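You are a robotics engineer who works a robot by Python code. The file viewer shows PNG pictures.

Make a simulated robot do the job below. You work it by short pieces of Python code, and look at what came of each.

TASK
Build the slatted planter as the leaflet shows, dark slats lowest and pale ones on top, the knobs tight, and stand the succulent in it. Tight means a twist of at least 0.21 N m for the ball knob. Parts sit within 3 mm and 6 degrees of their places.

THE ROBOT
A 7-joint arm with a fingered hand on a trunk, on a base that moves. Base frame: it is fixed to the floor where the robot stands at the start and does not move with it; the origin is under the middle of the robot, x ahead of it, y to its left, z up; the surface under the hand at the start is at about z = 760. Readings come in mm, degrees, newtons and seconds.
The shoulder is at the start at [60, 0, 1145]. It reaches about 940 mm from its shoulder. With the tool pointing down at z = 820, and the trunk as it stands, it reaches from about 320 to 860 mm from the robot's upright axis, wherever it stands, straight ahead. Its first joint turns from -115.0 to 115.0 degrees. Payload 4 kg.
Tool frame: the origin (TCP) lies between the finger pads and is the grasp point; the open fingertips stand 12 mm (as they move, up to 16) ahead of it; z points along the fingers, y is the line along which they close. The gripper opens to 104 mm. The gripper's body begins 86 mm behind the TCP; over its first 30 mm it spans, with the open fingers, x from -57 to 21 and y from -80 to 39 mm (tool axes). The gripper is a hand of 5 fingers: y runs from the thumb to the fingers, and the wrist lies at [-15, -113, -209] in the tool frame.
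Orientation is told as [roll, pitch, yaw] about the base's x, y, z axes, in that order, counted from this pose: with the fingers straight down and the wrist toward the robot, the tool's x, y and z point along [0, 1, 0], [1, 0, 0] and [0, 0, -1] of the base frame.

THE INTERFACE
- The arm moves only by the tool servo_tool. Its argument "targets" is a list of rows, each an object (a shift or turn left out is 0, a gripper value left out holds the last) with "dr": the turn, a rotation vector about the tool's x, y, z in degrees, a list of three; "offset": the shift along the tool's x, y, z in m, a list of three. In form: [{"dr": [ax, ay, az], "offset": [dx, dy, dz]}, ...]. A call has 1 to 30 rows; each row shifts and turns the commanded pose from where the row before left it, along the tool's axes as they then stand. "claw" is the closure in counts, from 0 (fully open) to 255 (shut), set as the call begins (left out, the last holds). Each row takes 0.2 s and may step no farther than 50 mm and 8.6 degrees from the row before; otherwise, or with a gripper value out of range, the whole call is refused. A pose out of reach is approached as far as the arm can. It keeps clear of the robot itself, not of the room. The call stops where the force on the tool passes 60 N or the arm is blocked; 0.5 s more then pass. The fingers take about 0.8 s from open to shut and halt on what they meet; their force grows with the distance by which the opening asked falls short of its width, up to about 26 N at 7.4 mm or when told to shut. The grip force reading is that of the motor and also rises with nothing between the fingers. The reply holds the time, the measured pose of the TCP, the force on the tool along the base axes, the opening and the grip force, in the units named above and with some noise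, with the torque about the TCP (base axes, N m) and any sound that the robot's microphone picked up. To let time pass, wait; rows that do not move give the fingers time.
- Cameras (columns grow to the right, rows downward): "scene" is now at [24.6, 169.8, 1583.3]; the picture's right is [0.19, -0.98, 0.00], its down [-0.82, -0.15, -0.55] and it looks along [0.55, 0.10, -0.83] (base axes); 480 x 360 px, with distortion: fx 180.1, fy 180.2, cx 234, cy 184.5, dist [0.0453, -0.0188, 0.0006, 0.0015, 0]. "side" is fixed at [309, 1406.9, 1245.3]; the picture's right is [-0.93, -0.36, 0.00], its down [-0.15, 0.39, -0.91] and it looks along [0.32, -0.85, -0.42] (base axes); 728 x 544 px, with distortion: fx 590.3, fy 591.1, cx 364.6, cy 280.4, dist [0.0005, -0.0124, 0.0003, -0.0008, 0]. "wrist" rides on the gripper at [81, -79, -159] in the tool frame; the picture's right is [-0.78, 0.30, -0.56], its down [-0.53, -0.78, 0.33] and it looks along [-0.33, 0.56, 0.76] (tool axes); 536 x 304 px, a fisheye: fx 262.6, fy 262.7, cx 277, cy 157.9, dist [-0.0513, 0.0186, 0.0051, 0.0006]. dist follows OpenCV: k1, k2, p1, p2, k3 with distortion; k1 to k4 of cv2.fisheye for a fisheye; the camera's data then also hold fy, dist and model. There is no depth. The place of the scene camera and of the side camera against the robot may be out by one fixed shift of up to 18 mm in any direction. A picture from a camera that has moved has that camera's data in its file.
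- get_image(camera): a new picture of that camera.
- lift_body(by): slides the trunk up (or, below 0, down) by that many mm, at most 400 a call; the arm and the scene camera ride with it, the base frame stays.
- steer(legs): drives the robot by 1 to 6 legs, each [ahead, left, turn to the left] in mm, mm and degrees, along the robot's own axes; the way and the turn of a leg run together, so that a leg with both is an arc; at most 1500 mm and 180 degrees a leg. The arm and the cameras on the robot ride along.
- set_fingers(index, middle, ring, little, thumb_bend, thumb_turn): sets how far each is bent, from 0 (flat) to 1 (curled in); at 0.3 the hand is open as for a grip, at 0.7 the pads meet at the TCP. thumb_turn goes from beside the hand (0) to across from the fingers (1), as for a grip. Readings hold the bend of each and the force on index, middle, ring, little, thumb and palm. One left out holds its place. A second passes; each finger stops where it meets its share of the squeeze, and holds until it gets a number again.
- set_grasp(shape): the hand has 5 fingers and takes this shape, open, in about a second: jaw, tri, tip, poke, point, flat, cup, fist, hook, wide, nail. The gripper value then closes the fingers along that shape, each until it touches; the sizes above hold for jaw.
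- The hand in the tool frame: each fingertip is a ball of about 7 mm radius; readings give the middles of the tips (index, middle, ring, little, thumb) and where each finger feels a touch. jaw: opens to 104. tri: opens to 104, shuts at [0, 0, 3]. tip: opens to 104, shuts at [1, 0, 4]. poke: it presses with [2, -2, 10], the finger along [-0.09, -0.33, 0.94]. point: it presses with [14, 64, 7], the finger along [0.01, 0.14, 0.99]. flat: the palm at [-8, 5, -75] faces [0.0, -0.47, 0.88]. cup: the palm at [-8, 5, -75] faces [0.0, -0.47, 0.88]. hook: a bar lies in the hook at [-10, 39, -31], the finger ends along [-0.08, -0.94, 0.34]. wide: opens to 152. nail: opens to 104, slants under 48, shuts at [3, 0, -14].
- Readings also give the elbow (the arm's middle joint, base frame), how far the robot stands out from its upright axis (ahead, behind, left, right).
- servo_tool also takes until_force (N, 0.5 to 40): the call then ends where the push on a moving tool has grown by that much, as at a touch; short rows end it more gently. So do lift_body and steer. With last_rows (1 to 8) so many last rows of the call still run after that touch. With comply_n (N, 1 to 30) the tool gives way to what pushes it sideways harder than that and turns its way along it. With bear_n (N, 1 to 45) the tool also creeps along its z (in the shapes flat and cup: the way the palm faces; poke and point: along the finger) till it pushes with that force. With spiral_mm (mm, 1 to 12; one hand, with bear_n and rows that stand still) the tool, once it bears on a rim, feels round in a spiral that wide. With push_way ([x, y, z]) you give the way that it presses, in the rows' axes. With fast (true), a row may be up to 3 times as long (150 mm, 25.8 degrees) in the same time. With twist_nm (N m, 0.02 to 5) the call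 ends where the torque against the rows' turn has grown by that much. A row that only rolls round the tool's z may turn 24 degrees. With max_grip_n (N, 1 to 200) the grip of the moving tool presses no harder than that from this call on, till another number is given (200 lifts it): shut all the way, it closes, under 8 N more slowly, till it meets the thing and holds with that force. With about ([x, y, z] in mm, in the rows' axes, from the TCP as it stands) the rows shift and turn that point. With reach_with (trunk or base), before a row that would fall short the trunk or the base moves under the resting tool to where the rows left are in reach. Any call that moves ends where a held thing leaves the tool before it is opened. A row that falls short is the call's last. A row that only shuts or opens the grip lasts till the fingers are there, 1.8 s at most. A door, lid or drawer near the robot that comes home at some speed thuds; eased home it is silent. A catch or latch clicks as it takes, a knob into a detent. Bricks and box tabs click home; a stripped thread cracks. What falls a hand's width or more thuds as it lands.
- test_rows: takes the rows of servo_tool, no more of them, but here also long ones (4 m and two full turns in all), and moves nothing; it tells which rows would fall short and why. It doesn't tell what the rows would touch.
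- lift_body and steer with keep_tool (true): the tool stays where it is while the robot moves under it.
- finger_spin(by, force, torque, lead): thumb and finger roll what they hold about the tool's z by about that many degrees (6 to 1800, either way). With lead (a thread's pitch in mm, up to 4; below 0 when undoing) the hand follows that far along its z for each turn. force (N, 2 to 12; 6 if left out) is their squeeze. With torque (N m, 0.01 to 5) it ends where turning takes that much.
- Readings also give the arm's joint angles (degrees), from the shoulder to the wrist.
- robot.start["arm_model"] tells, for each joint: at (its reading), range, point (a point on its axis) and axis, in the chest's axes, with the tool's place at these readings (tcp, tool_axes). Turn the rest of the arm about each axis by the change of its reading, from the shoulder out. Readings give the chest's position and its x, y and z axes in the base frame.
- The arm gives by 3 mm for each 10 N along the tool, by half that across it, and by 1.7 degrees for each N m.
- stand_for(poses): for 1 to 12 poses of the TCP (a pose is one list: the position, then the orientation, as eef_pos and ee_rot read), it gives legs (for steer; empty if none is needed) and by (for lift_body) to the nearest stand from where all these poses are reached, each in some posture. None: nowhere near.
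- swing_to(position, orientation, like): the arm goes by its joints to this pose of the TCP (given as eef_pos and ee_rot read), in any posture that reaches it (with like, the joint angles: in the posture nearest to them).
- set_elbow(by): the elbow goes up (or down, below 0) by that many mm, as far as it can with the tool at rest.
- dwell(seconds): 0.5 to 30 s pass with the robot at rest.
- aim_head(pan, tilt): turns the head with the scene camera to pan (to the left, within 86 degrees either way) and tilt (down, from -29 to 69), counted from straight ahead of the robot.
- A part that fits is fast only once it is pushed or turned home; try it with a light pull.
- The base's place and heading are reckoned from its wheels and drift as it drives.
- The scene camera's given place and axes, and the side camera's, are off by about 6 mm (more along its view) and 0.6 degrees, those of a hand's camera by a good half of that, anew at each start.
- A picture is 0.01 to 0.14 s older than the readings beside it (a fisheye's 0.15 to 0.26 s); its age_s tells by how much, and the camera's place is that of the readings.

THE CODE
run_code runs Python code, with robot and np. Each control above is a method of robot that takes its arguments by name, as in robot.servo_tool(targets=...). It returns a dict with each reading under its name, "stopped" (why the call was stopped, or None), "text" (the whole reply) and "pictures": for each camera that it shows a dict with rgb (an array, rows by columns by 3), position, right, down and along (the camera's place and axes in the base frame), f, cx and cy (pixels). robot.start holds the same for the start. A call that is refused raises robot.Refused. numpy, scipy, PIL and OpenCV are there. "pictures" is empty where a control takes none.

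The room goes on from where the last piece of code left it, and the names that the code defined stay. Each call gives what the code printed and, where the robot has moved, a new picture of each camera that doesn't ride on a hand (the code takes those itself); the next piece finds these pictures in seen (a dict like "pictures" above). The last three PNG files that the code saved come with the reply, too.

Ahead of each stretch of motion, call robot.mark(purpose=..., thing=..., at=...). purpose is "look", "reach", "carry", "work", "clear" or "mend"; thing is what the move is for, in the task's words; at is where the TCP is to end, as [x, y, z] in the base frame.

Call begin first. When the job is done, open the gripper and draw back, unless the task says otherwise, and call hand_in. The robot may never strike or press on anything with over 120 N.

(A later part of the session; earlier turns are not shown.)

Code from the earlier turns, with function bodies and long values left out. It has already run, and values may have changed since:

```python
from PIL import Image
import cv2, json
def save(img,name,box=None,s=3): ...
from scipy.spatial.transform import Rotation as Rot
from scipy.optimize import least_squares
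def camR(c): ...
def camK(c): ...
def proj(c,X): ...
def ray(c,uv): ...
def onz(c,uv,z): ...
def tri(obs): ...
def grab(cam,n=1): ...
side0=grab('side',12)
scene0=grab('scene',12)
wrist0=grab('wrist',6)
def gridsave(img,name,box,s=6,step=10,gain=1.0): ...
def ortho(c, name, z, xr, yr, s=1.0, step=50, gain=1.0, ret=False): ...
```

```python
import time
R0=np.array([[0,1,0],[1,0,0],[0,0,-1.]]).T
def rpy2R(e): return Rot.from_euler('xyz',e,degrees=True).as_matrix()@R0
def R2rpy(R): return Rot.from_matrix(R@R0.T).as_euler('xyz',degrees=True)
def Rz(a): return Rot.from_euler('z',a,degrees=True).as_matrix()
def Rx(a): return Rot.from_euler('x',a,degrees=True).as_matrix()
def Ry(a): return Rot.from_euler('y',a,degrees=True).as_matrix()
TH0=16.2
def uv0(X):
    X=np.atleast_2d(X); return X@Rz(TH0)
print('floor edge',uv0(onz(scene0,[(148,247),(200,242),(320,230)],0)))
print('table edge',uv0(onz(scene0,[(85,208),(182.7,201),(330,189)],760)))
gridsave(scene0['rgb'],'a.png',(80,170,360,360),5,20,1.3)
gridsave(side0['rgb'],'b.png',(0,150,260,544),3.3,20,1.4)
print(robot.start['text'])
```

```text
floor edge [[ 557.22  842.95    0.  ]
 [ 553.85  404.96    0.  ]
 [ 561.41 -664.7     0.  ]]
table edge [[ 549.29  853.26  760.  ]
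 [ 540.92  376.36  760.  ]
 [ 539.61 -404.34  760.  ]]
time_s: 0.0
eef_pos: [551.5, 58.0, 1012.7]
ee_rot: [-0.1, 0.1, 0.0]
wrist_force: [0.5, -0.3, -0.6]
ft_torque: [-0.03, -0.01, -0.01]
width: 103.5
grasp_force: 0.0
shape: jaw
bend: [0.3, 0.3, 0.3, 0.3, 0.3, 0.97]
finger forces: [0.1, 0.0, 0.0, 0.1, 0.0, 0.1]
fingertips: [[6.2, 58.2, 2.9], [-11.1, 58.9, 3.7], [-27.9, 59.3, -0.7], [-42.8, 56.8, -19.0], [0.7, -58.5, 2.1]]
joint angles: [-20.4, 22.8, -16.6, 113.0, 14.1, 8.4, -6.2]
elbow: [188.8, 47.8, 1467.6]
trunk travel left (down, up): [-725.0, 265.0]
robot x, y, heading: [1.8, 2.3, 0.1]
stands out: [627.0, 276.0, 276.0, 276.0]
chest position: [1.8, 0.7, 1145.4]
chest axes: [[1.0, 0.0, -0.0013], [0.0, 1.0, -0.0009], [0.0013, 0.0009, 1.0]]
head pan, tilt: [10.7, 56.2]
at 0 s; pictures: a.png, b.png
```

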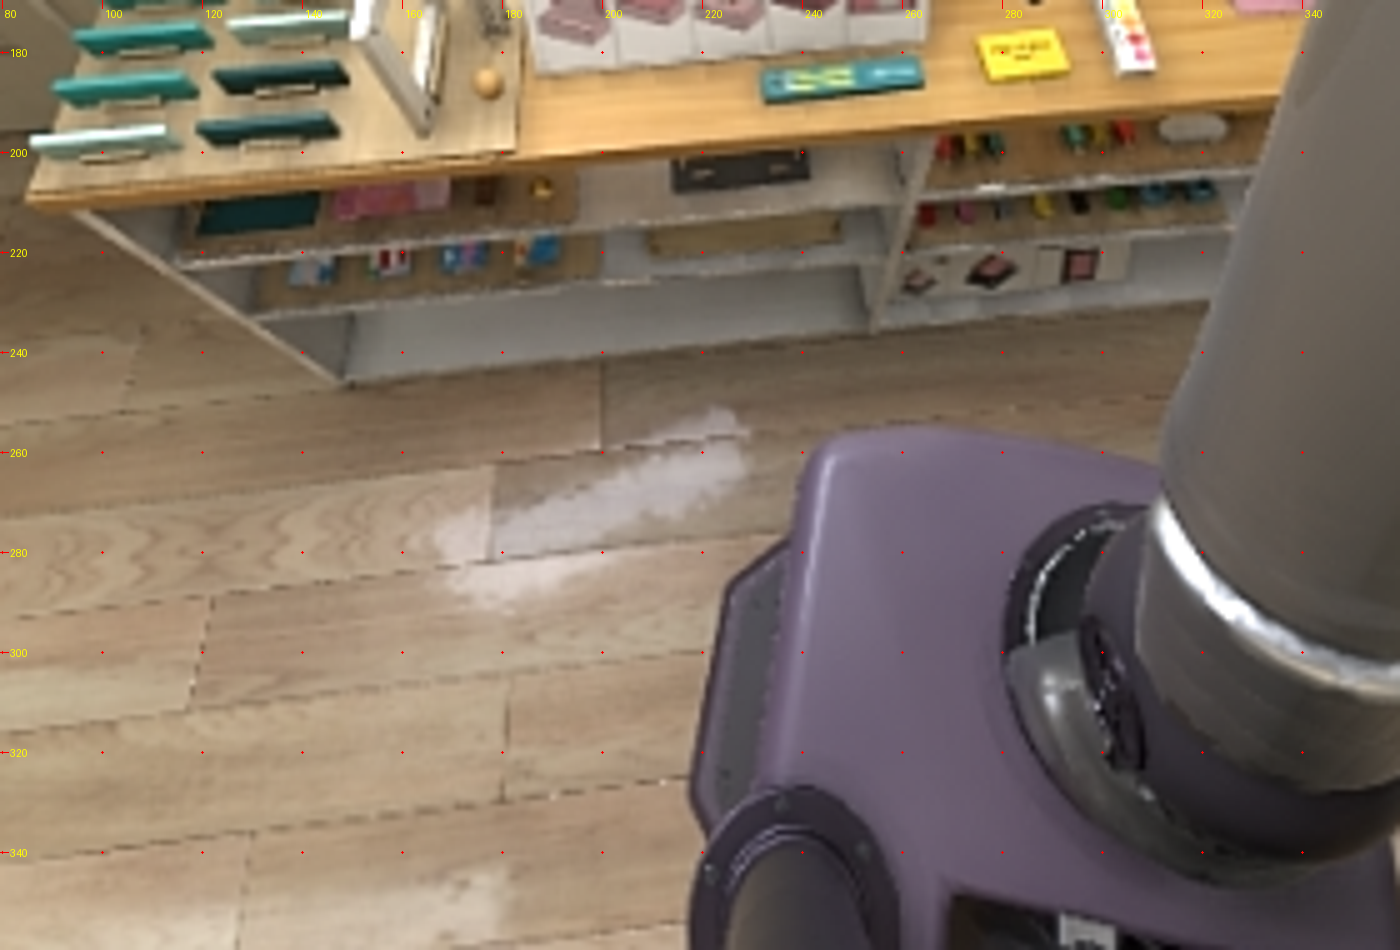

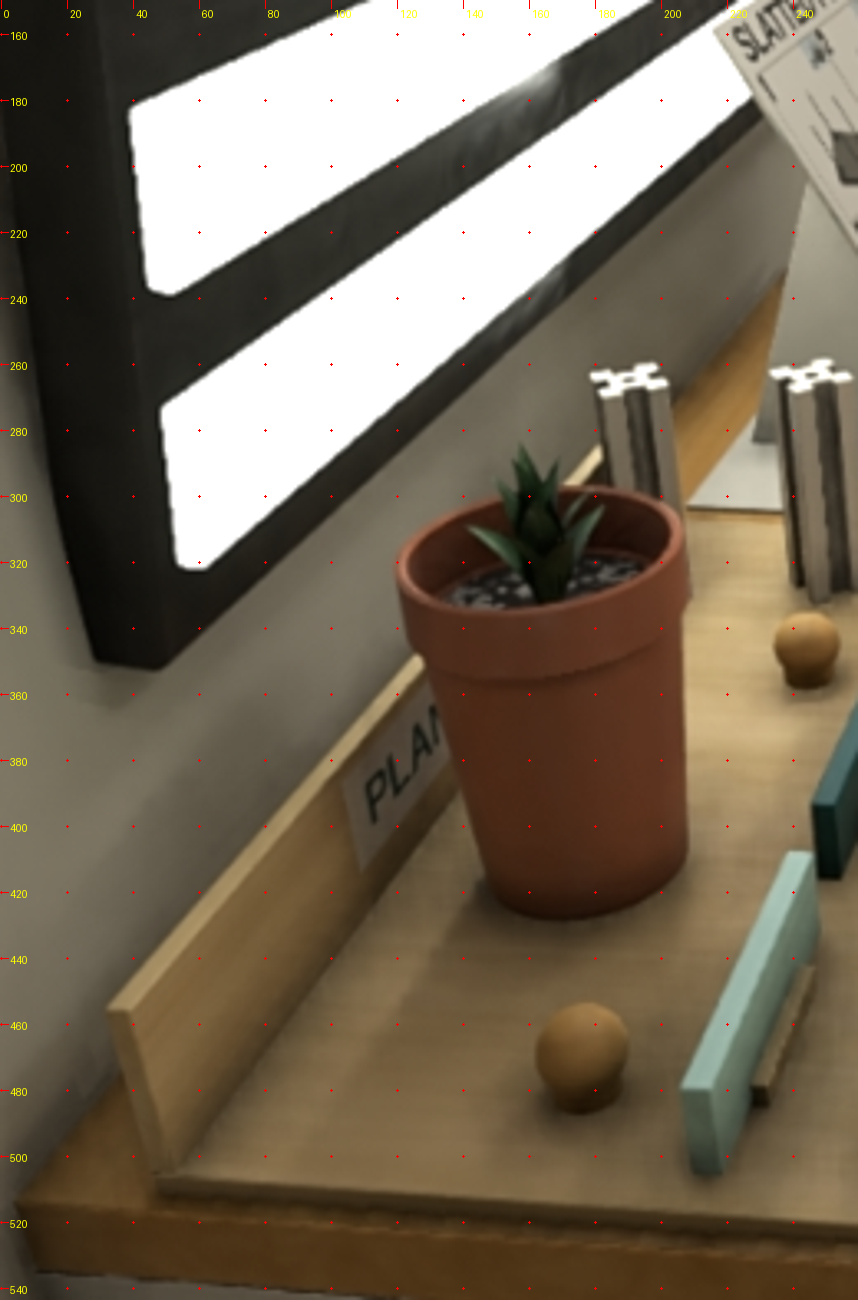

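```python
from scipy.spatial.transform import Slerp
# W = table frame (u ahead, v left).  X_W = Rz(-th) X_B + t
LOC=dict(th=TH0,t=np.zeros(3))
def B2W(X): return np.asarray(X,float)@Rz(LOC['th'])+LOC['t']
def W2B(X): return (np.asarray(X,float)-LOC['t'])@Rz(LOC['th']).T
def camW(c):
    d=dict(c); d['position']=B2W(c['position'])
    for k in ['right','down','along']: d[k]=c[k]@Rz(LOC['th'])
    return d
last=robot.start
LOG=[]
def upd(r):
    global last
    last=r; LOG.append({k:v for k,v in r.items() if k not in('pictures',)}); return r
def poseB(r=None):
    r=r or last; return np.array(r['eef_pos'],float),rpy2R(r['ee_rot'])
def poseW(r=None):
    p,R=poseB(r); return B2W(p),Rz(-LOC['th'])@R
def robW(r=None):
    r=r or last; x,y,h=r['robot x, y, heading']; p=B2W([x,y,0]); return np.array([p[0],p[1],h-LOC['th']])
def show(r=None):
    r=r or last; p,R=poseW(r)
    print('t',r['time_s'],'W',p,R2rpy(R),'F',np.array(r['wrist_force'])@Rz(LOC['th']),'T',np.array(r['ft_torque'])@Rz(LOC['th']),'w',r['width'],'g',r['grasp_force'],'ff',r['finger forces'],'STOP' ,r['stopped'])
    known=('time_s','eef_pos','ee_rot','wrist_force','ft_torque','width','grasp_force','shape','bend','finger forces','fingertips','joint angles','elbow','trunk travel','robot x','stands out','chest','head pan')
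    ex=[l for l in r['text'].split('\n') if not l.startswith(known)]
    if ex: print('   ',ex)
def mkrows(poses,start):
    rows=[]; p0,Ra=start
    for p,R in poses:
        rows.append({'offset':((Ra.T@(p-p0))/1000).tolist(),'dr':Rot.from_matrix(Ra.T@R).as_rotvec(degrees=True).tolist()})
        p0,Ra=p,R
    return rows
def path(wps,start,step=42,astep=7.5,blend=40,ease=True):
    pts=[start]+list(wps); P=[np.array(p[0],float) for p in pts]
    Rs=Rot.from_matrix([p[1] for p in pts])
    seg=[max(np.linalg.norm(P[i+1]-P[i])/step,(Rs[i].inv()*Rs[i+1]).magnitude()*57.2958/astep,1e-4) for i in range(len(P)-1)]
    S=np.r_[0,np.cumsum(seg)]; sl=Slerp(S,Rs); P=np.array(P)
    def pos(s): return np.array([np.interp(s,S,P[:,k]) for k in range(3)])
    def pb(s):
        for i in range(1,len(P)-1):
            b=min(blend/step,seg[i-1]/2,seg[i]/2)
            if abs(s-S[i])<b:
                t=(s-S[i]+b)/(2*b); return (1-t)**2*pos(S[i]-b)+2*t*(1-t)*P[i]+t*t*pos(S[i]+b)
        return pos(s)
    T=S[-1]
    if ease and T>1.0:
        n=int(np.ceil(T+1.0)); w=np.ones(n); w[0]=w[-1]=0.5
    else:
        n=max(1,int(np.ceil(T-1e-6))); w=np.ones(n)
    ss=np.minimum(np.cumsum(w)/w.sum()*T,T)
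    return [(pb(s),sl(s).as_matrix()) for s in ss]
CMD=None   # commanded pose in B, if known
def cmdW():
    if CMD is None: return poseW()
    return B2W(CMD[0]),Rz(-LOC['th'])@CMD[1]
def RW(yaw=0,roll=0,pitch=0): return rpy2R([roll,pitch,yaw])
def go(wps,step=42,astep=7.5,blend=40,hold=0,quiet=False,start=None,**kw):
    global CMD
    st=start or cmdW()
    wps=[(np.array(p,float),(st[1] if R is None else R)) for p,R in wps]
    ps=path(wps,st,step,astep,blend); ps+= [ps[-1]]*hold
    rows=mkrows(ps,st)
    for i in range(0,len(rows),30):
        r=upd(robot.servo_tool(targets=rows[i:i+30],**kw)); kw.pop('claw',None)
        if r['stopped']: break
    CMD=None if (r['stopped'] or 'bear_n' in kw or 'comply_n' in kw) else (W2B(ps[-1][0]),Rz(LOC['th'])@ps[-1][1])
    if not quiet: show(r)
    return r
def test(wps,start=None):
    st=start or cmdW()
    wps=[(np.array(p,float),(st[1] if R is None else R)) for p,R in wps]
    print(robot.test_rows(targets=mkrows(wps,st))['text'])
def mark(purpose,thing,atW): robot.mark(purpose=purpose,thing=thing,at=[round(float(a),1) for a in W2B(atW)])
def claw(w): return int(np.clip(round(255*(1-w/104)),0,255))
def leg_to(u,v,h=0,cur=None):
    cur=robW() if cur is None else cur; d=Rz(-cur[2])[:2,:2]@(np.array([u,v])-cur[:2]); a=np.radians(h-cur[2])
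    M=np.eye(2) if abs(a)<1e-6 else np.array([[np.sin(a),np.cos(a)-1],[1-np.cos(a),np.sin(a)]])/a
    l=np.linalg.solve(M,d); return [float(l[0]),float(l[1]),float(np.degrees(a))]
def drive(u,v,h=0):
    global CMD
    leg=leg_to(u,v,h); r=upd(robot.steer(legs=[leg])); CMD=None; print('leg',np.round(leg,1),'rob',robW()); show(r); return r
print(tri([(scene0,(122,112.5)),(side0,(47,353))]),uv0(tri([(scene0,(122,112.5)),(side0,(47,353))])[0]))
mark('reach','corner post',[800,450,1160])
r=go([(B2W([575,50,1160]),RW(-TH0))])
print(r['text'])
r=upd(robot.set_grasp(shape='tri')); print(r['text'])
r=drive(225,400,0)
print(r['text'])
```

```text
(array([ 844.34, 1006.57,  904.22]), [[0.3, 1.5], [-5.2, -5.9]]) [[1091.64  731.04  904.22]]
t 2.4 W [ 564.05 -114.51 1161.  ] [ -0.1   0.1 -16.2] F [ 0.2  -0.37  0.6 ] T [ 0.    0.   -0.01] w 103.4 g 0.1 ff [0.0, 0.0, 0.1, 0.0, 0.0, 0.1] STOP None
    ["joints allow a turn about the tool's z of: [130.0, -140.0]"]
time_s: 2.4
eef_pos: [573.6, 47.4, 1161.0]
ee_rot: [-0.1, 0.1, 0.0]
wrist_force: [0.3, -0.3, 0.6]
ft_torque: [0.0, 0.0, -0.01]
width: 103.4
grasp_force: 0.1
shape: jaw
bend: [0.3, 0.3, 0.3, 0.3, 0.3, 0.97]
finger forces: [0.0, 0.0, 0.1, 0.0, 0.0, 0.1]
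fingertips: [[6.2, 58.2, 2.9], [-11.1, 58.9, 3.7], [-27.9, 59.3, -0.7], [-42.8, 56.8, -19.0], [0.7, -58.5, 2.1]]
joint angles: [-26.3, 12.6, -25.2, 98.0, 5.8, 33.7, -0.4]
elbow: [127.5, 32.9, 1486.6]
joints allow a turn about the tool's z of: [130.0, -140.0]
trunk travel left (down, up): [-725.0, 265.0]
robot x, y, heading: [1.8, 2.3, 0.1]
stands out: [649.0, 276.0, 276.0, 276.0]
chest position: [1.6, 0.6, 1145.4]
chest axes: [[1.0, 0.0, -0.0011], [0.0, 1.0, -0.0008], [0.0011, 0.0008, 1.0]]
head pan, tilt: [10.7, 56.2]
time_s: 3.3
eef_pos: [573.5, 47.5, 1161.1]
ee_rot: [-0.1, 0.1, 0.0]
wrist_force: [-0.2, -0.2, 0.1]
ft_torque: [-0.03, -0.01, 0.0]
width: 102.2
grasp_force: 0.0
shape: tri
bend: [0.31, 0.3, 0.92, 0.92, 0.3, 0.97]
finger forces: [0.0, 0.0, 0.0, 0.0, 0.0, 0.0]
fingertips: [[7.2, 57.2, 3.5], [-9.3, 58.7, 4.3], [-24.8, -7.9, -50.6], [-37.5, -9.1, -54.1], [0.7, -58.5, 2.1]]
joint angles: [-26.4, 12.6, -25.2, 98.0, 5.8, 33.7, -0.3]
elbow: [127.5, 32.9, 1486.6]
trunk travel left (down, up): [-725.0, 265.0]
robot x, y, heading: [1.8, 2.3, 0.1]
stands out: [649.0, 276.0, 276.0, 276.0]
chest position: [1.6, 0.6, 1145.4]
chest axes: [[1.0, 0.0, -0.0011], [0.0, 1.0, -0.0008], [0.0011, 0.0008, 1.0]]
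head pan, tilt: [10.7, 56.2]
leg [165.2 426.9  16.1] rob [223.63 396.24   0.3 ]
t 6.4 W [ 795.87  441.49 1160.4 ] [-0.   0.1 -0. ] F [0.7  0.63 0.  ] T [ 0.02  0.   -0.01] w 102.2 g 0.0 ff [0.1, 0.0, 0.1, 0.0, 0.0, 0.0] STOP None
time_s: 6.4
eef_pos: [641.1, 646.0, 1160.4]
ee_rot: [0.0, 0.1, 16.2]
wrist_force: [0.5, 0.8, 0.0]
ft_torque: [0.02, 0.01, -0.01]
width: 102.2
grasp_force: 0.0
shape: tri
bend: [0.31, 0.3, 0.95, 0.96, 0.3, 0.97]
finger forces: [0.1, 0.0, 0.1, 0.0, 0.0, 0.0]
fingertips: [[7.2, 57.2, 3.5], [-9.3, 58.7, 4.3], [-25.6, -6.8, -55.3], [-34.7, -7.8, -60.8], [0.3, -59.3, 1.6]]
joint angles: [-26.4, 12.6, -25.2, 98.0, 5.8, 33.7, -0.3]
elbow: [218.0, 507.6, 1486.1]
trunk travel left (down, up): [-725.0, 265.0]
robot x, y, heading: [104.2, 442.9, 16.5]
stands out: [649.0, 276.0, 276.0, 276.0]
chest position: [104.5, 441.5, 1145.2]
chest axes: [[0.961, 0.2766, -0.0012], [-0.2766, 0.961, -0.001], [0.0009, 0.0013, 1.0]]
head pan, tilt: [10.7, 56.2]
at 6 s; pictures: scene, side
```

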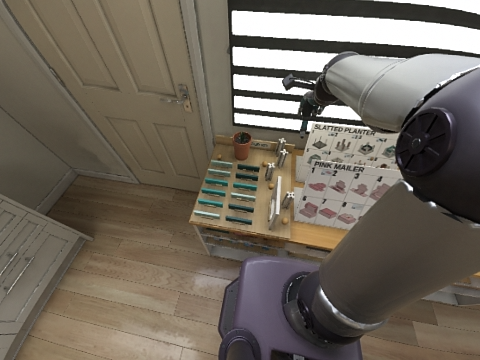

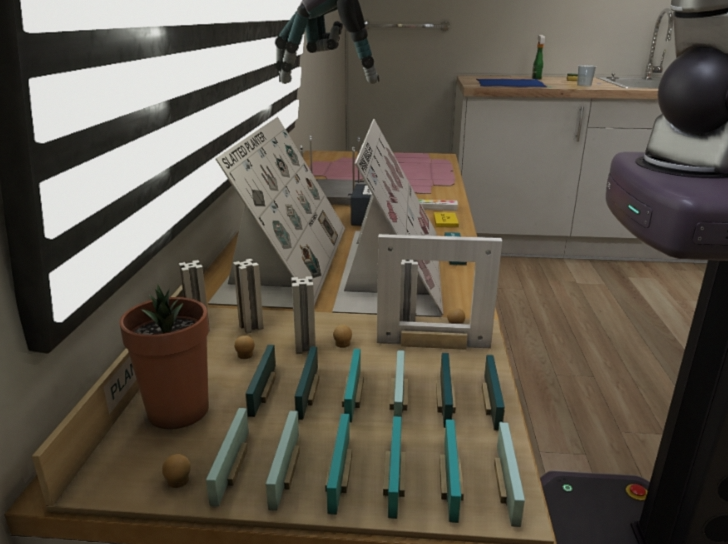

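```python
w1=grab('wrist',10); s1=grab('scene',10); d1=grab('side',6)
gridsave(w1['rgb'],'a.png',(0,0,536,304),2.9,20,1.1)
gridsave(s1['rgb'],'b.png',(180,115,410,245),6.5,10,1.1)
gridsave(d1['rgb'],'c.png',(250,0,400,100),8,10,1.5)
p,R=poseB(); print(R.T@(w1['position']-p), camR(w1)@R)
```

```text
[  81.83  -78.35 -159.66] [[-0.77  0.3  -0.56]
 [-0.53 -0.78  0.33]
 [-0.34  0.55  0.76]]
at 6 s; pictures: a.png, b.png, c.png
```

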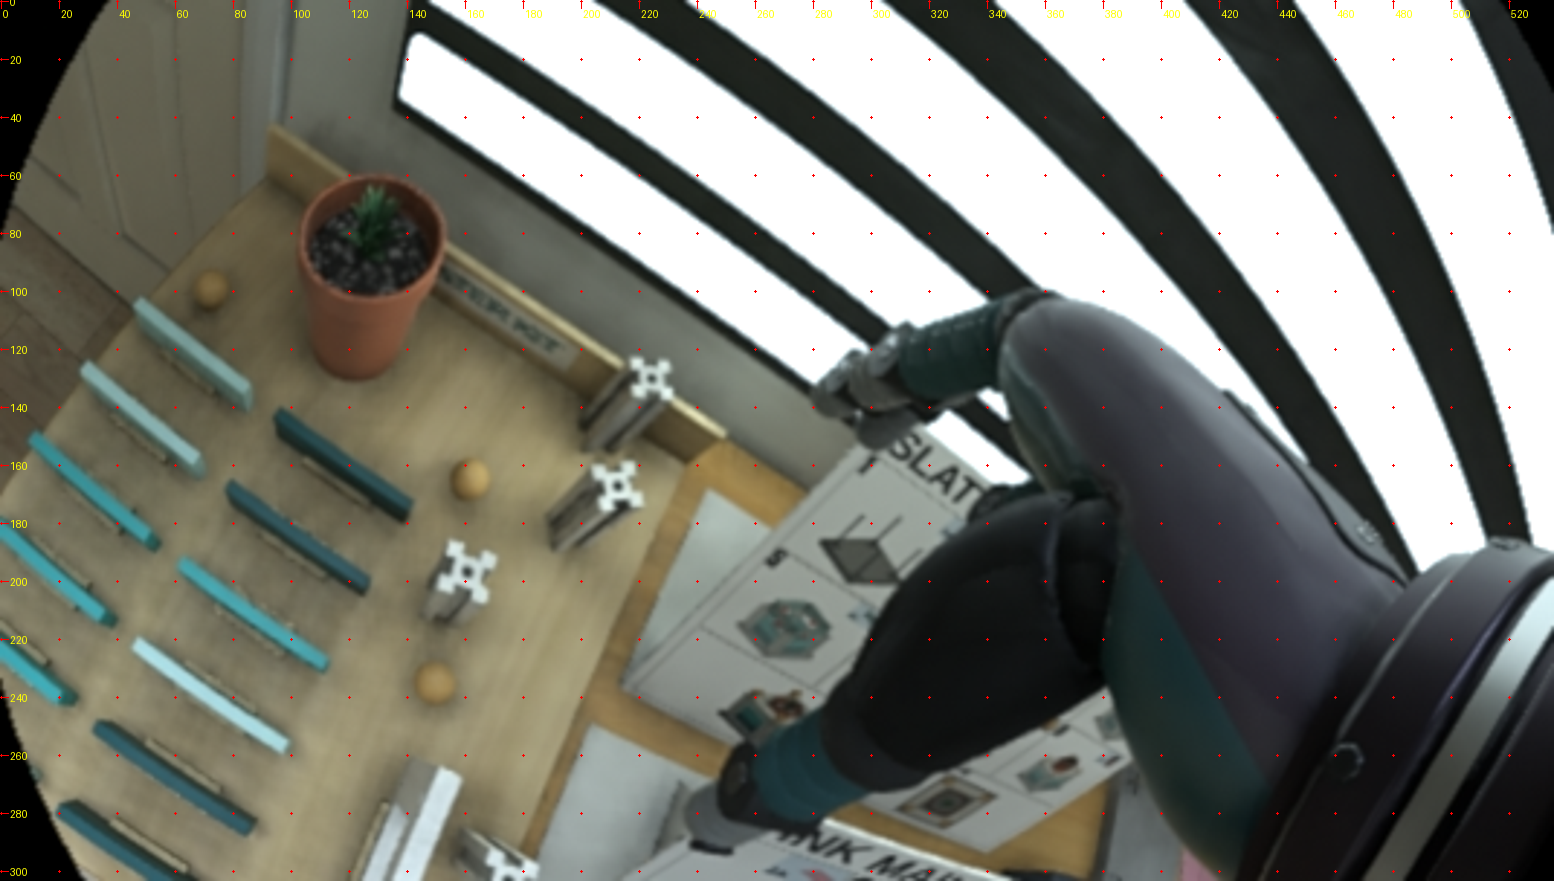

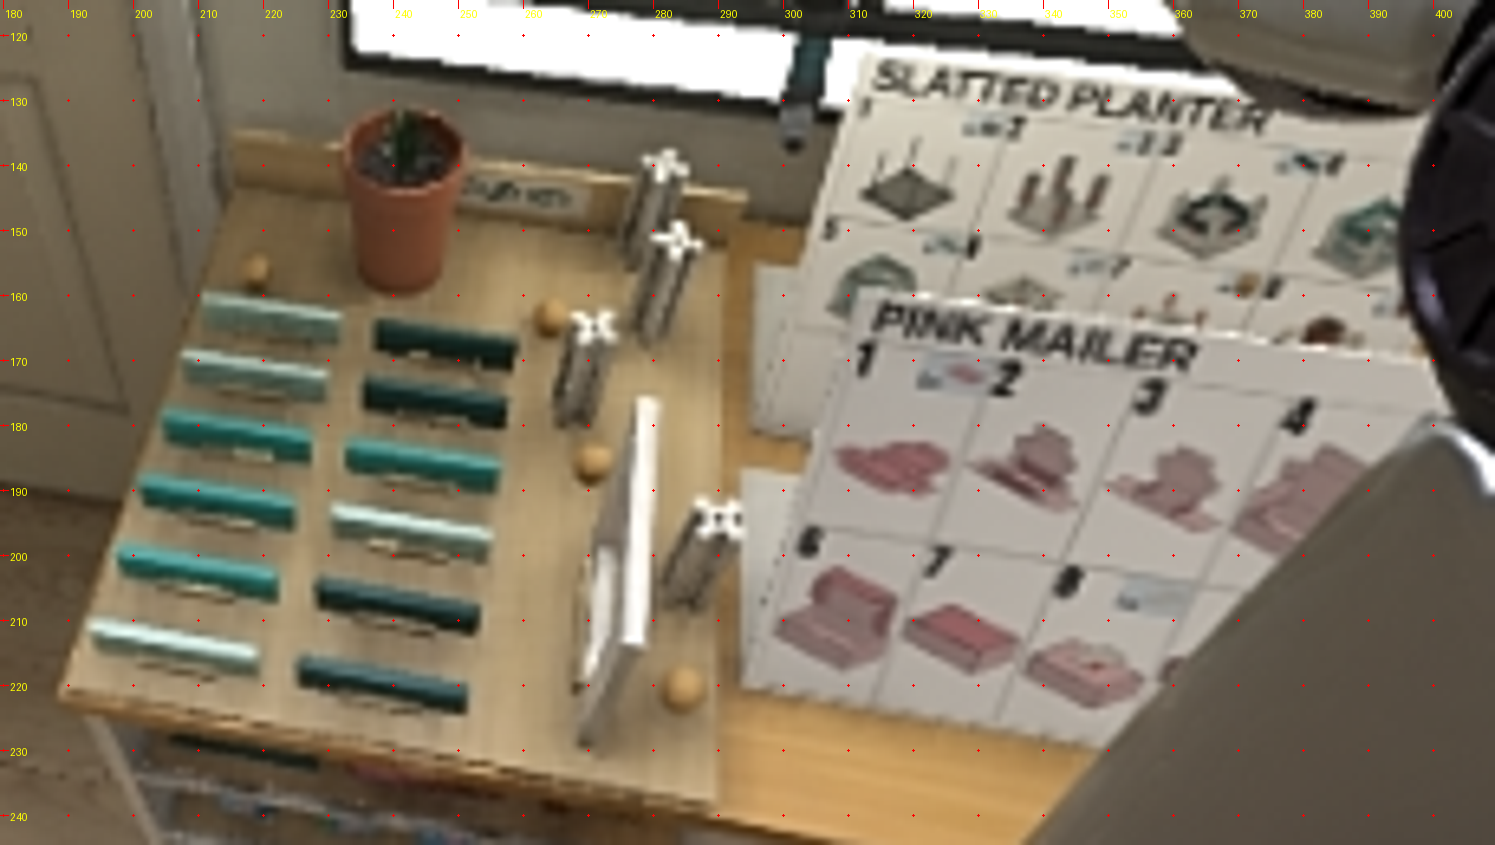

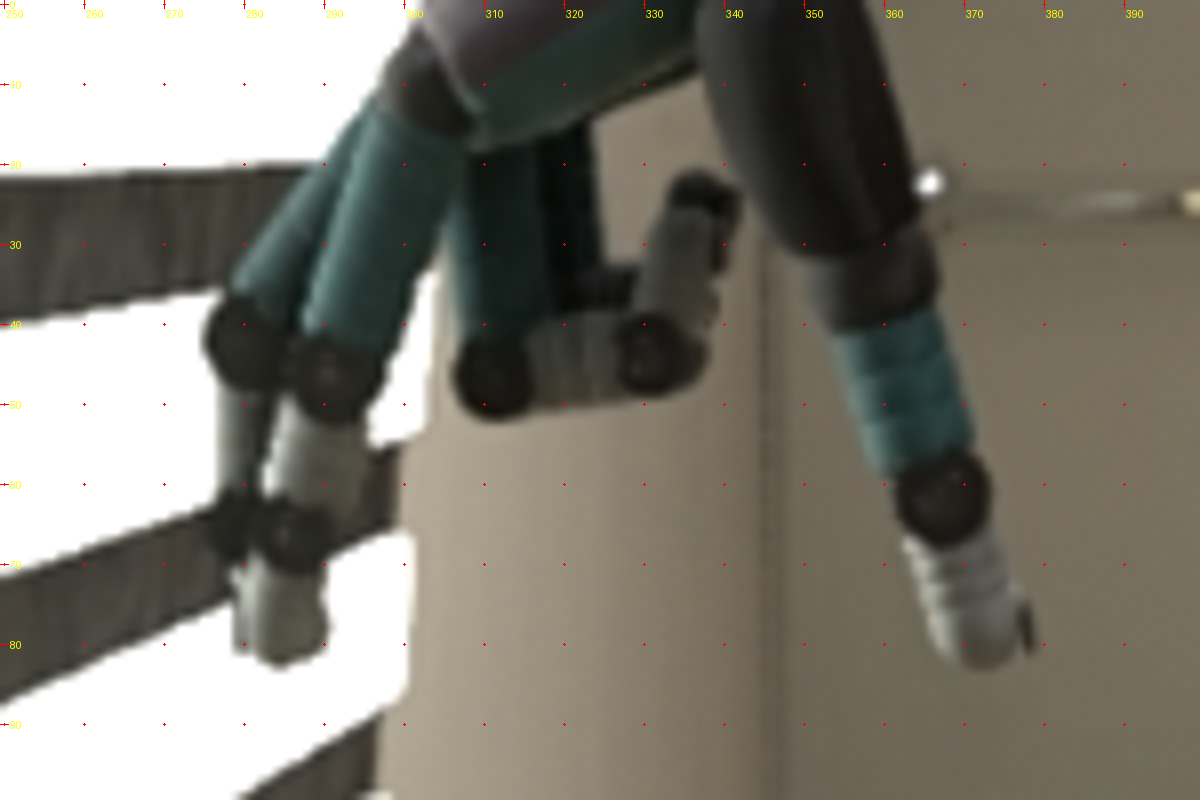

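```python
gridsave(w1['rgb'],'a.png',(135,115,245,250),9,10,1.0)
gridsave(w1['rgb'],'b.png',(0,85,150,304),6,10,1.2)
gridsave(side0['rgb'],'c.png',(190,335,540,544),4.2,20,1.4)
L=[robot.get_image(camera='wrist')['pictures']['wrist'] for i in range(4)]
for l in L: print(l['position'],l['along'])
```

```text
[ 543.3  702.8 1320.2] [ 0.63 -0.17 -0.76]
[ 543.3  702.8 1320.2] [ 0.63 -0.17 -0.76]
[ 543.3  702.8 1320.2] [ 0.63 -0.17 -0.76]
[ 543.3  702.8 1320.2] [ 0.63 -0.17 -0.76]
at 6 s; pictures: a.png, b.png, c.png
```

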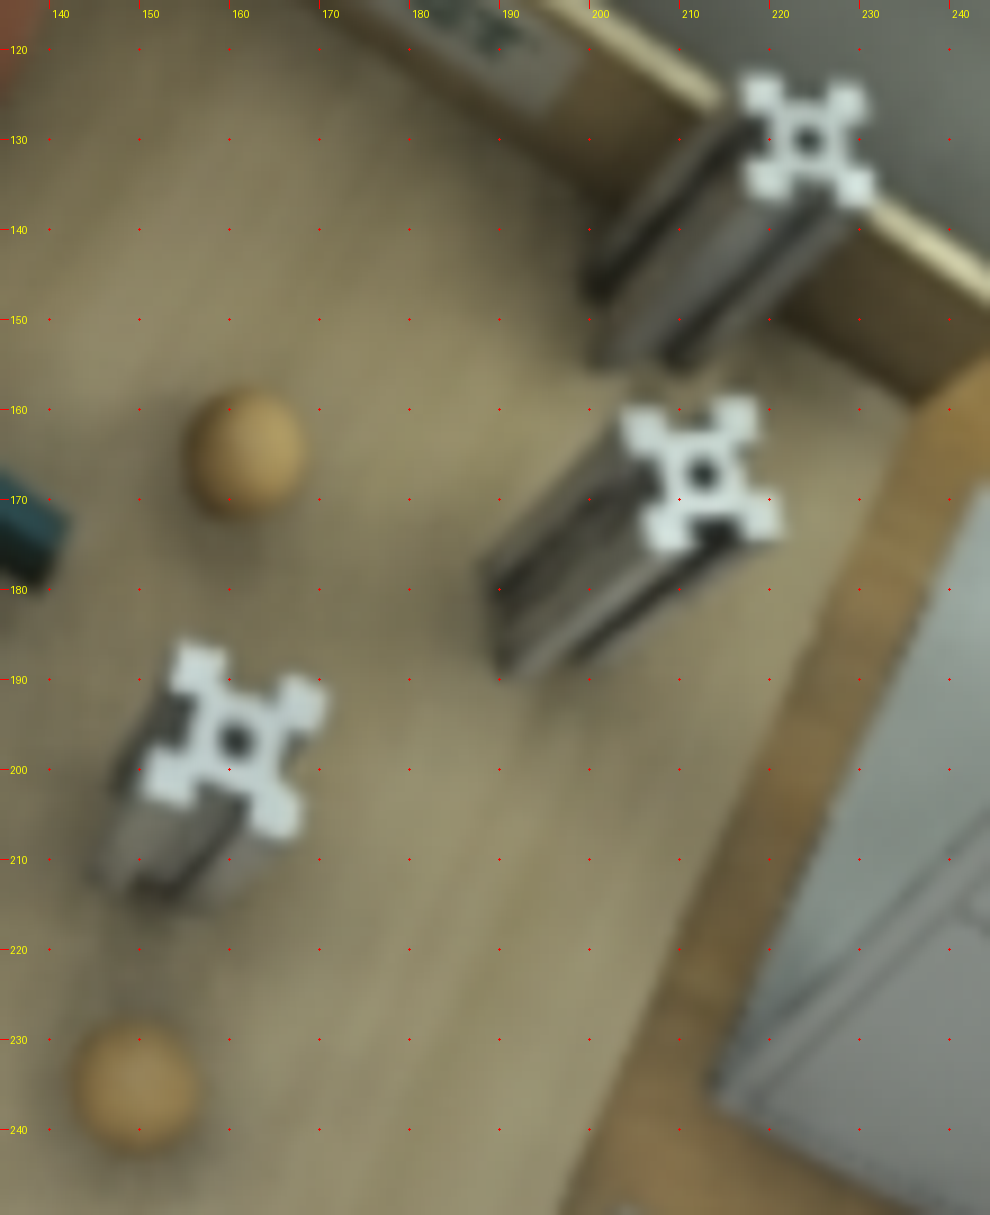

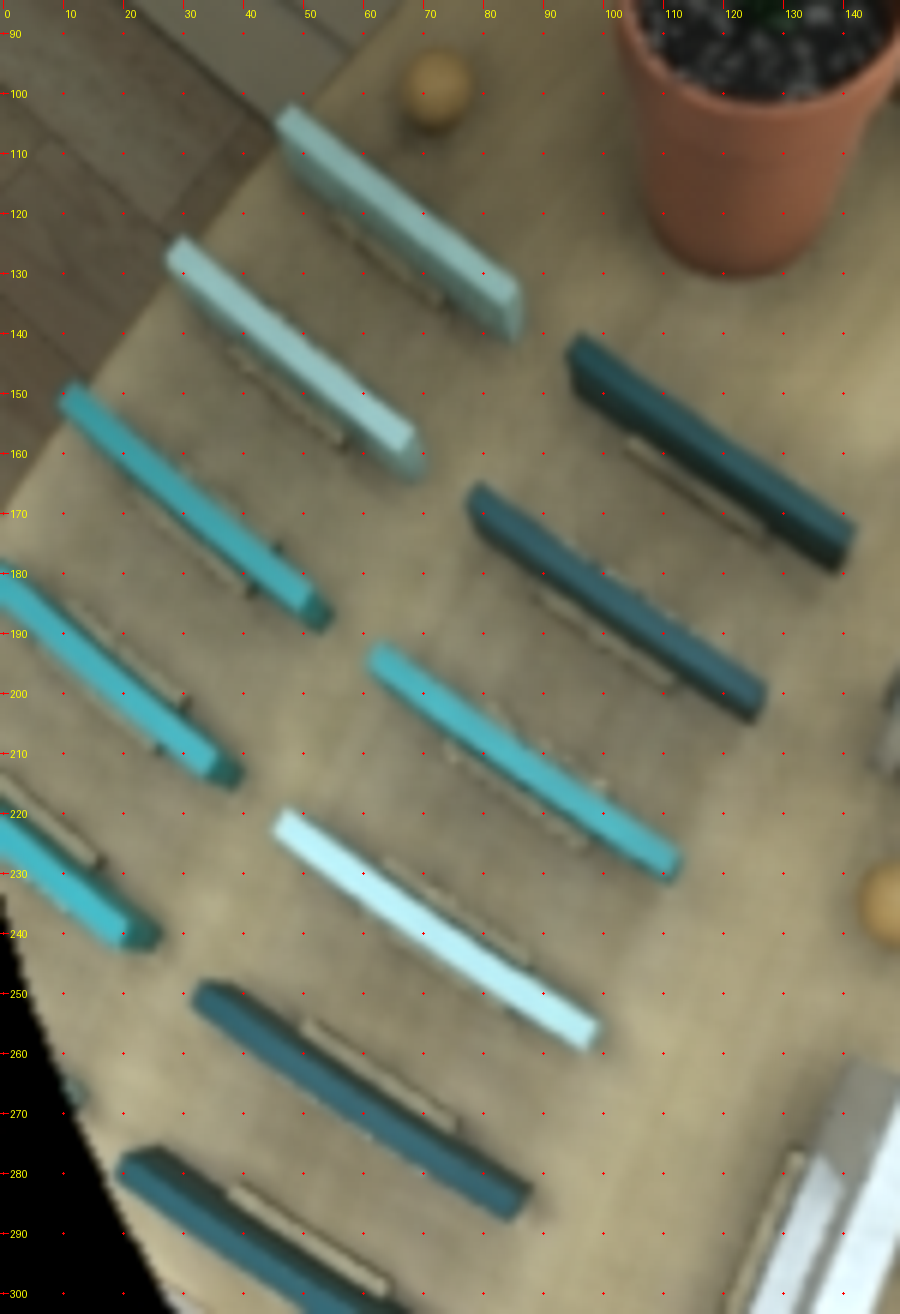

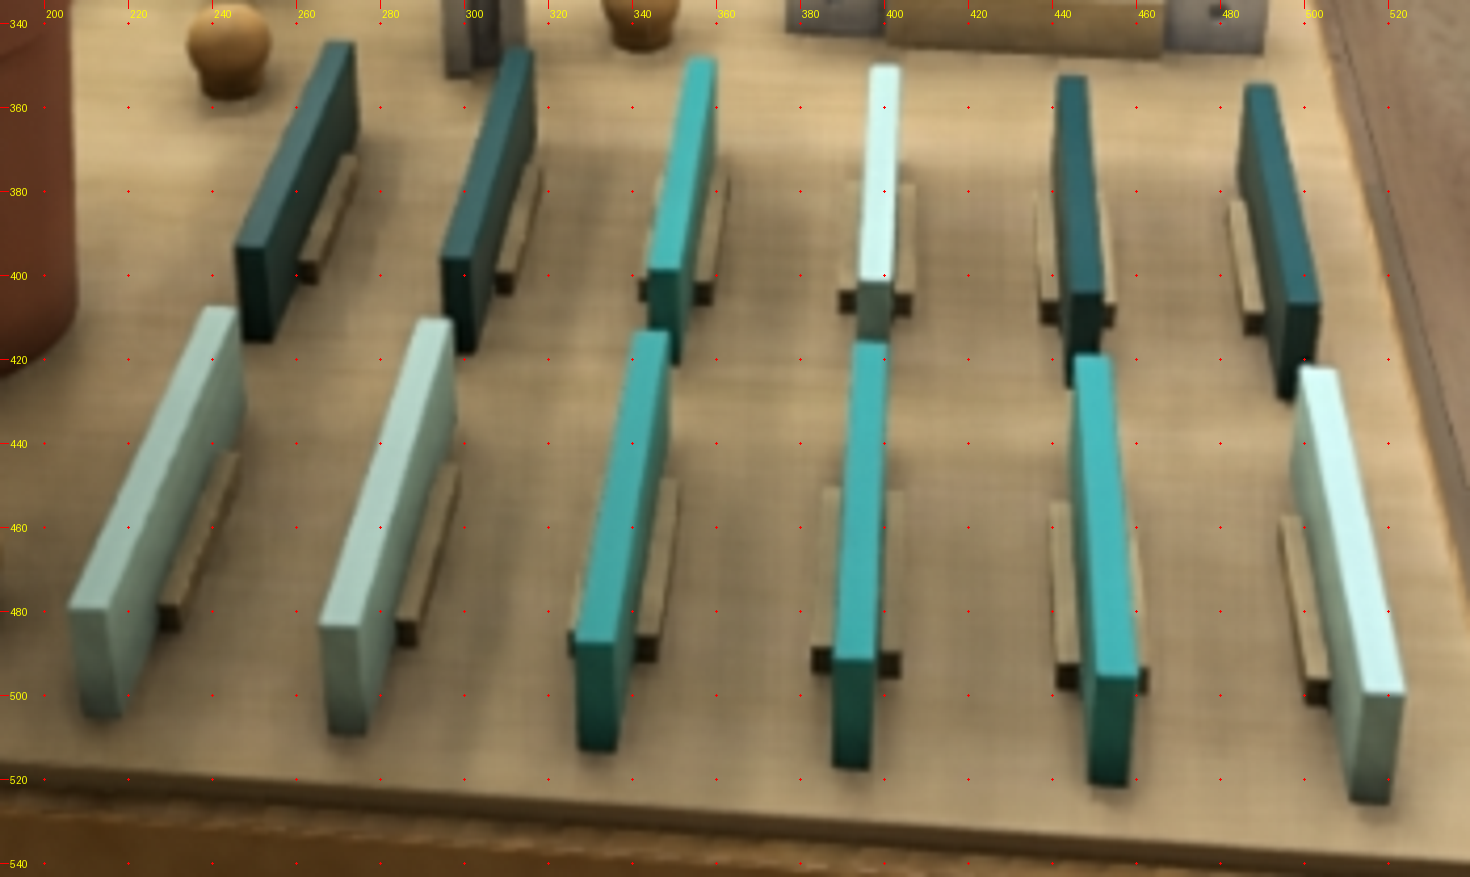

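```python
def adj(c,e):
    # e: 3 shift (camera axes, mm), 3 turn (camera axes, deg)
    d=dict(c); M=camR(c); d['position']=c['position']+M.T@e[:3]
    M2=Rot.from_rotvec(e[3:6],degrees=True).as_matrix().T@M
    d['right'],d['down'],d['along']=M2; return d
def mv(c,o,about=np.zeros(3)):
    d=dict(c); Q=Rz(o[2]); d['position']=Q@(c['position']-about)+about+np.array([o[0],o[1],0])
    for k in ['right','down','along']: d[k]=Q@c[k]
    return d
OB={'side':{'R5r':(270.3,344.5),'R5l':(248.8,393.2),'R4r':(312.7,346),'R4l':(298,395.8),'R3r':(356.5,348.3),'R3l':(347.5,398.4),'R2r':(400.2,350.2),'R2l':(398,401.3),'R1r':(444.7,352.5),'R1l':(448.2,404),'R0r':(489.3,354.7),'R0l':(499.8,406.5),
'L5r':(242,407.6),'L5l':(210.3,479.2),'L4r':(293,410.3),'L4l':(270.2,483.3),'L3r':(344.5,413.4),'L3l':(331.2,487.2),'L2r':(396.7,416),'L2l':(392.7,491.2),'L1r':(449.7,419),'L1l':(455.3,495.2),'L0r':(503.3,422),'L0l':(519.3,499.5),
'pA':(190.3,264.3),'pB':(245.3,263),'pC':(301.7,280.3),'pD':(409,261.3),'k1':(455.5,316),'k2':(342,333.8),'k3':(244,344.7),'k4':(176.4,468),'rBL':(300.8,146.8),'rBR':(310.1,137.2),'rFL':(353,148.3),
'fTN':(501.3,238.7),'fTF':(377.8,235.3),'PTL':(355.5,163),'STL':(216.5,159),'STR':(277.5,117.5),'PTR':(373.8,119),'thumb':(372,78.3),'index':(285.5,78)},
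'w1':{'L5l':(46.7,103.3),'L5r':(84.5,134),'L4l':(28.3,125.2),'L4r':(67.3,157.7),'L3l':(10.3,149.5),'L3r':(50.5,185),'L2r':(34.3,212),'L1r':(20.3,240.7),'R5l':(95,141.5),'R5r':(140.8,173.8),'R4l':(78.3,166.5),'R4r':(126,201.2),'R3l':(61.3,193),'R3r':(112,229.3),'R2l':(46,220.7),'R2r':(98.3,257.3),'R1l':(32.5,249.7),'R1r':(85.5,285.7),'R0l':(19.7,278.5),
'pA':(224.2,130),'pB':(212.7,167.2),'pC':(160.7,196.8),'k3':(161.8,165),'k2':(149.7,235.5),'k4':(72.2,99.2),'fTF':(155,265.5)},
's1':{'pA':(281.7,139.8),'pB':(283.6,151.5),'pC':(270.5,165),'pD':(290,194.3),'k1':(284.7,220.5),'k2':(270.8,186),'k3':(264.3,163.3),'k4':(219,156.2),'L0l':(193.5,210.8),'L0r':(219,215.3),'R2l':(230.7,193.2),'R2r':(255.2,196.8),'fTN':(276.8,213.5),'fTF':(279.3,175.8),'PTL':(311.5,159),'STL':(312,122.3),'thumb':(301.5,135)},
's0':{'pA':(169.7,119),'pB':(170.2,128.2),'pC':(157.7,141),'pD':(173,161.5),'k1':(177.2,186),'k2':(166.5,160.5),'k4':(115.5,145),'fTN':(151,176.7),'fTF':(156.5,146.7),'PTL':(176,125.5),'STL':(182,97.5),'STR':(261,93.5),'PTR':(267,120),'L0l':(85.5,197.7),'L0r':(112.3,195.3),'R2l':(125,174),'R2r':(148.5,172.3)},
'w0':{'rBL':(333.8,42.2),'rBR':(372.2,71.7),'rFL':(339.2,85.8)}}
C0={'side':camW(side0),'w1':camW(w1),'s1':camW(s1),'s0':camW(scene0),'w0':camW(wrist0)}
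names=sorted({n for o in OB.values() for n in o}-{'thumb','index'})
X0={}
for n in names:
    obs=[(C0[k],OB[k][n]) for k in OB if n in OB[k]]
    X0[n]=tri(obs)[0] if len(obs)>1 else onz(obs[0][0],obs[0][1],805)[0]
p1,R1=poseW(); tipsW={'thumb':p1+R1@np.array([0.3,-59.3,1.6]),'index':p1+R1@np.array([7.2,57.2,3.5])}
rb=np.r_[robW()[:2],0]
def unpack(x):
    es,ec,ew,od=x[0:6],x[6:12],x[12:18],x[18:21]
    C={'side':adj(C0['side'],es),'w1':adj(C0['w1'],ew),'s1':adj(C0['s1'],ec),'s0':mv(adj(C0['s0'],ec),od),'w0':mv(adj(C0['w0'],ew),od)}
    X={n:x[21+3*i:24+3*i] for i,n in enumerate(names)}; X.update(tipsW)
    return C,X
def res(x):
    C,X=unpack(x); r=[]
    for k in OB:
        ns=list(OB[k]); w=np.array([0.4 if (n not in('thumb','index','PTL','STL','STR','PTR')) else 0.9 for n in ns])
        r+=list(((proj(C[k],[X[n] for n in ns])-np.array([OB[k][n] for n in ns]))/w[:,None]).ravel())
    r+=list(x[0:3]/12)+list(x[3:6]/0.5)+list(x[6:9]/12)+list(x[9:12]/0.5)+list(x[12:15]/2.5)+list(x[15:18]/0.3)+[x[18]/5,x[19]/5,x[20]/0.4]
    for grp in (['pA','pB','pC','pD'],['k1','k2','k3','k4'],[n for n in names if n[0] in 'RL'],['rBL','rBR','rFL'],['fTN','fTF'],['PTL','PTR'],['STL','STR']):
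        z=np.array([X[n][2] for n in grp]); r+=list((z-z.mean())/0.2)
    return np.array(r)
x0=np.r_[np.zeros(21),np.concatenate([X0[n] for n in names])]
sol=least_squares(res,x0,loss='soft_l1'); C,X=unpack(sol.x)
print(sol.x[:21].reshape(-1,3)); print(np.sqrt(np.mean(sol.fun**2)))
for n in names: print(n,X[n],end=' | ')
print()
for k in OB:
    e={n:proj(C[k],X[n])[0]-OB[k][n] for n in OB[k]}
    print(k,{n:v.round(1).tolist() for n,v in e.items() if np.abs(v).max()>0.7})
for c in 'RL':
    for i in range(6):
        a,b=X[f'{c}{i}l'],X[f'{c}{i}r']; print(c,i,(a+b)/2,np.linalg.norm(a-b).round(1),np.degrees(np.arctan2(-(a-b)[0],(a-b)[1])).round(2))
EW=sol.x[12:18].copy(); ES=sol.x[0:6].copy(); EC=sol.x[6:12].copy(); XW={n:X[n].copy() for n in names}; SIDE=C['side']
```

```text
[[10.94  8.41 -3.78]
 [ 0.29 -0.03 -0.4 ]
 [-9.18 11.17 15.72]
 [-0.32 -0.09 -0.01]
 [-2.42  2.74  7.63]
 [-0.05  0.25  0.09]
 [-0.11 -3.13  0.12]]
0.5003131292930365
L0l [560.65 821.98 806.3 ] | L0r [560.78 701.47 806.31] | L1l [622.94 821.86 806.31] | L1r [622.75 701.36 806.29] | L2l [684.73 822.02 806.31] | L2r [684.79 701.95 806.34] | L3l [746.4  822.28 806.34] | L3r [746.58 701.86 806.27] | L4l [808.39 822.41 806.33] | L4r [808.77 702.08 806.32] | L5l [870.2  822.14 806.31] | L5r [870.42 702.14 806.28] | PTL [ 767.05  362.21 1025.36] | PTR [ 767.5   -56.36 1025.36] | R0l [561.23 671.59 806.29] | R0r [561.06 552.55 806.31] | R1l [623.27 671.95 806.27] | R1r [623.02 552.55 806.3 ] | R2l [684.54 672.69 806.32] | R2r [685.09 552.08 806.31] | R3l [746.51 672.73 806.34] | R3r [746.65 551.93 806.27] | R4l [808.35 672.18 806.28] | R4r [808.86 552.73 806.32] | R5l [870.23 672.58 806.29] | R5r [870.47 554.09 806.31] | STL [ 992.62  349.82 1023.1 ] | STR [ 985.08  -66.17 1023.1 ] | fTF [724.28 469.1  946.71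] | fTN [548.1  468.08 946.79] | k1 [598.33 404.97 787.22] | k2 [776.24 480.22 787.19] | k3 [917.94 526.56 787.2 ] | k4 [920.88 788.82 787.16] | pA [1013.69  457.23  883.93] | pB [931.06 443.37 883.91] | pC [831.99 500.35 883.95] | pD [678.11 408.21 883.88] | rBL [ 978.17 -292.65  910.62] | rBR [ 976.01 -430.98  910.58] | rFL [ 838.29 -292.41  910.62] | 
side {'pD': [-0.2, -0.8], 'index': [-0.1, 1.1]}
w1 {'R4r': [0.4, -0.8]}
s1 {}
s0 {}
w0 {}
R 0 [561.14 612.07 806.3 ] 119.0 -0.08
R 1 [623.15 612.25 806.29] 119.4 -0.12
R 2 [684.82 612.38 806.31] 120.6 0.26
R 3 [746.58 612.33 806.3 ] 120.8 0.07
R 4 [808.61 612.46 806.3 ] 119.5 0.24
R 5 [870.35 613.34 806.3 ] 118.5 0.12
L 0 [560.72 761.72 806.3 ] 120.5 0.06
L 1 [622.84 761.61 806.3 ] 120.5 -0.09
L 2 [684.76 761.98 806.32] 120.1 0.03
L 3 [746.49 762.07 806.3 ] 120.4 0.09
L 4 [808.58 762.24 806.33] 120.3 0.18
L 5 [870.31 762.14 806.3 ] 120.0 0.11
at 6 s; pictures: none, as the robot has not moved
```

```python
from scipy.ndimage import gaussian_filter, map_coordinates
from PIL import ImageDraw
def wcam(c): return adj(camW(c),EW)
def scam(c): return adj(camW(c),EC)
W1=wcam(w1)
ims=[]
for n in ['pA','pB','pC']:
    P=XW[n]; ortho(W1,'t.png',P[2],(P[0]-25,P[0]+25),(P[1]-25,P[1]+25),9,10); ims.append(np.array(Image.open('t.png'))[:450,:450])
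ims2=[]
for n in ['pA','pC','pD']:
    P=XW[n]; ortho(SIDE,'t.png',P[2],(P[0]-25,P[0]+25),(P[1]-25,P[1]+25),9,10); ims2.append(np.array(Image.open('t.png'))[:450,:450])
Image.fromarray(np.vstack([np.hstack(ims),np.hstack(ims2)])).save('a.png')
import os; os.remove('t.png')
# vertical-plane rectification from side
def orthoV(c,name,O,ex,ey,wr,hr,s=4,step=20,gain=1.3):
    a=np.arange(wr[0],wr[1],1/s); b=np.arange(hr[1],hr[0],-1/s); A,B=np.meshgrid(a,b)
    Pw=np.array(O,float)+A.reshape(-1,1)*np.array(ex,float)+B.reshape(-1,1)*np.array(ey,float)
    uv=proj(c,Pw).astype(np.float32)
    o=cv2.remap(c['rgb'].astype(np.float32),uv[:,0].reshape(A.shape),uv[:,1].reshape(A.shape),cv2.INTER_CUBIC)
    im=Image.fromarray(np.clip(o*gain,0,255).astype(np.uint8)); d=ImageDraw.Draw(im)
    for x in range(int(np.ceil(wr[0]/step)*step),int(wr[1]),step):
        px=(x-wr[0])*s; d.text((px+2,2),str(x),fill=(255,255,0))
        for y in range(int(np.ceil(hr[0]/step)*step),int(hr[1]),step):
            py=(hr[1]-y)*s; d.ellipse([px-1,py-1,px+1,py+1],fill=(255,0,0))
    for y in range(int(np.ceil(hr[0]/step)*step),int(hr[1]),step): d.text((2,(hr[1]-y)*s-5),str(y),fill=(255,255,0))
    if name: im.save(name)
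    return np.array(im)
orthoV(SIDE,'b.png',[0,473,0],[1,0,0],[0,0,1],(530,745),(755,965),5,10);
```

```text
at 6 s; pictures: a.png, b.png
```

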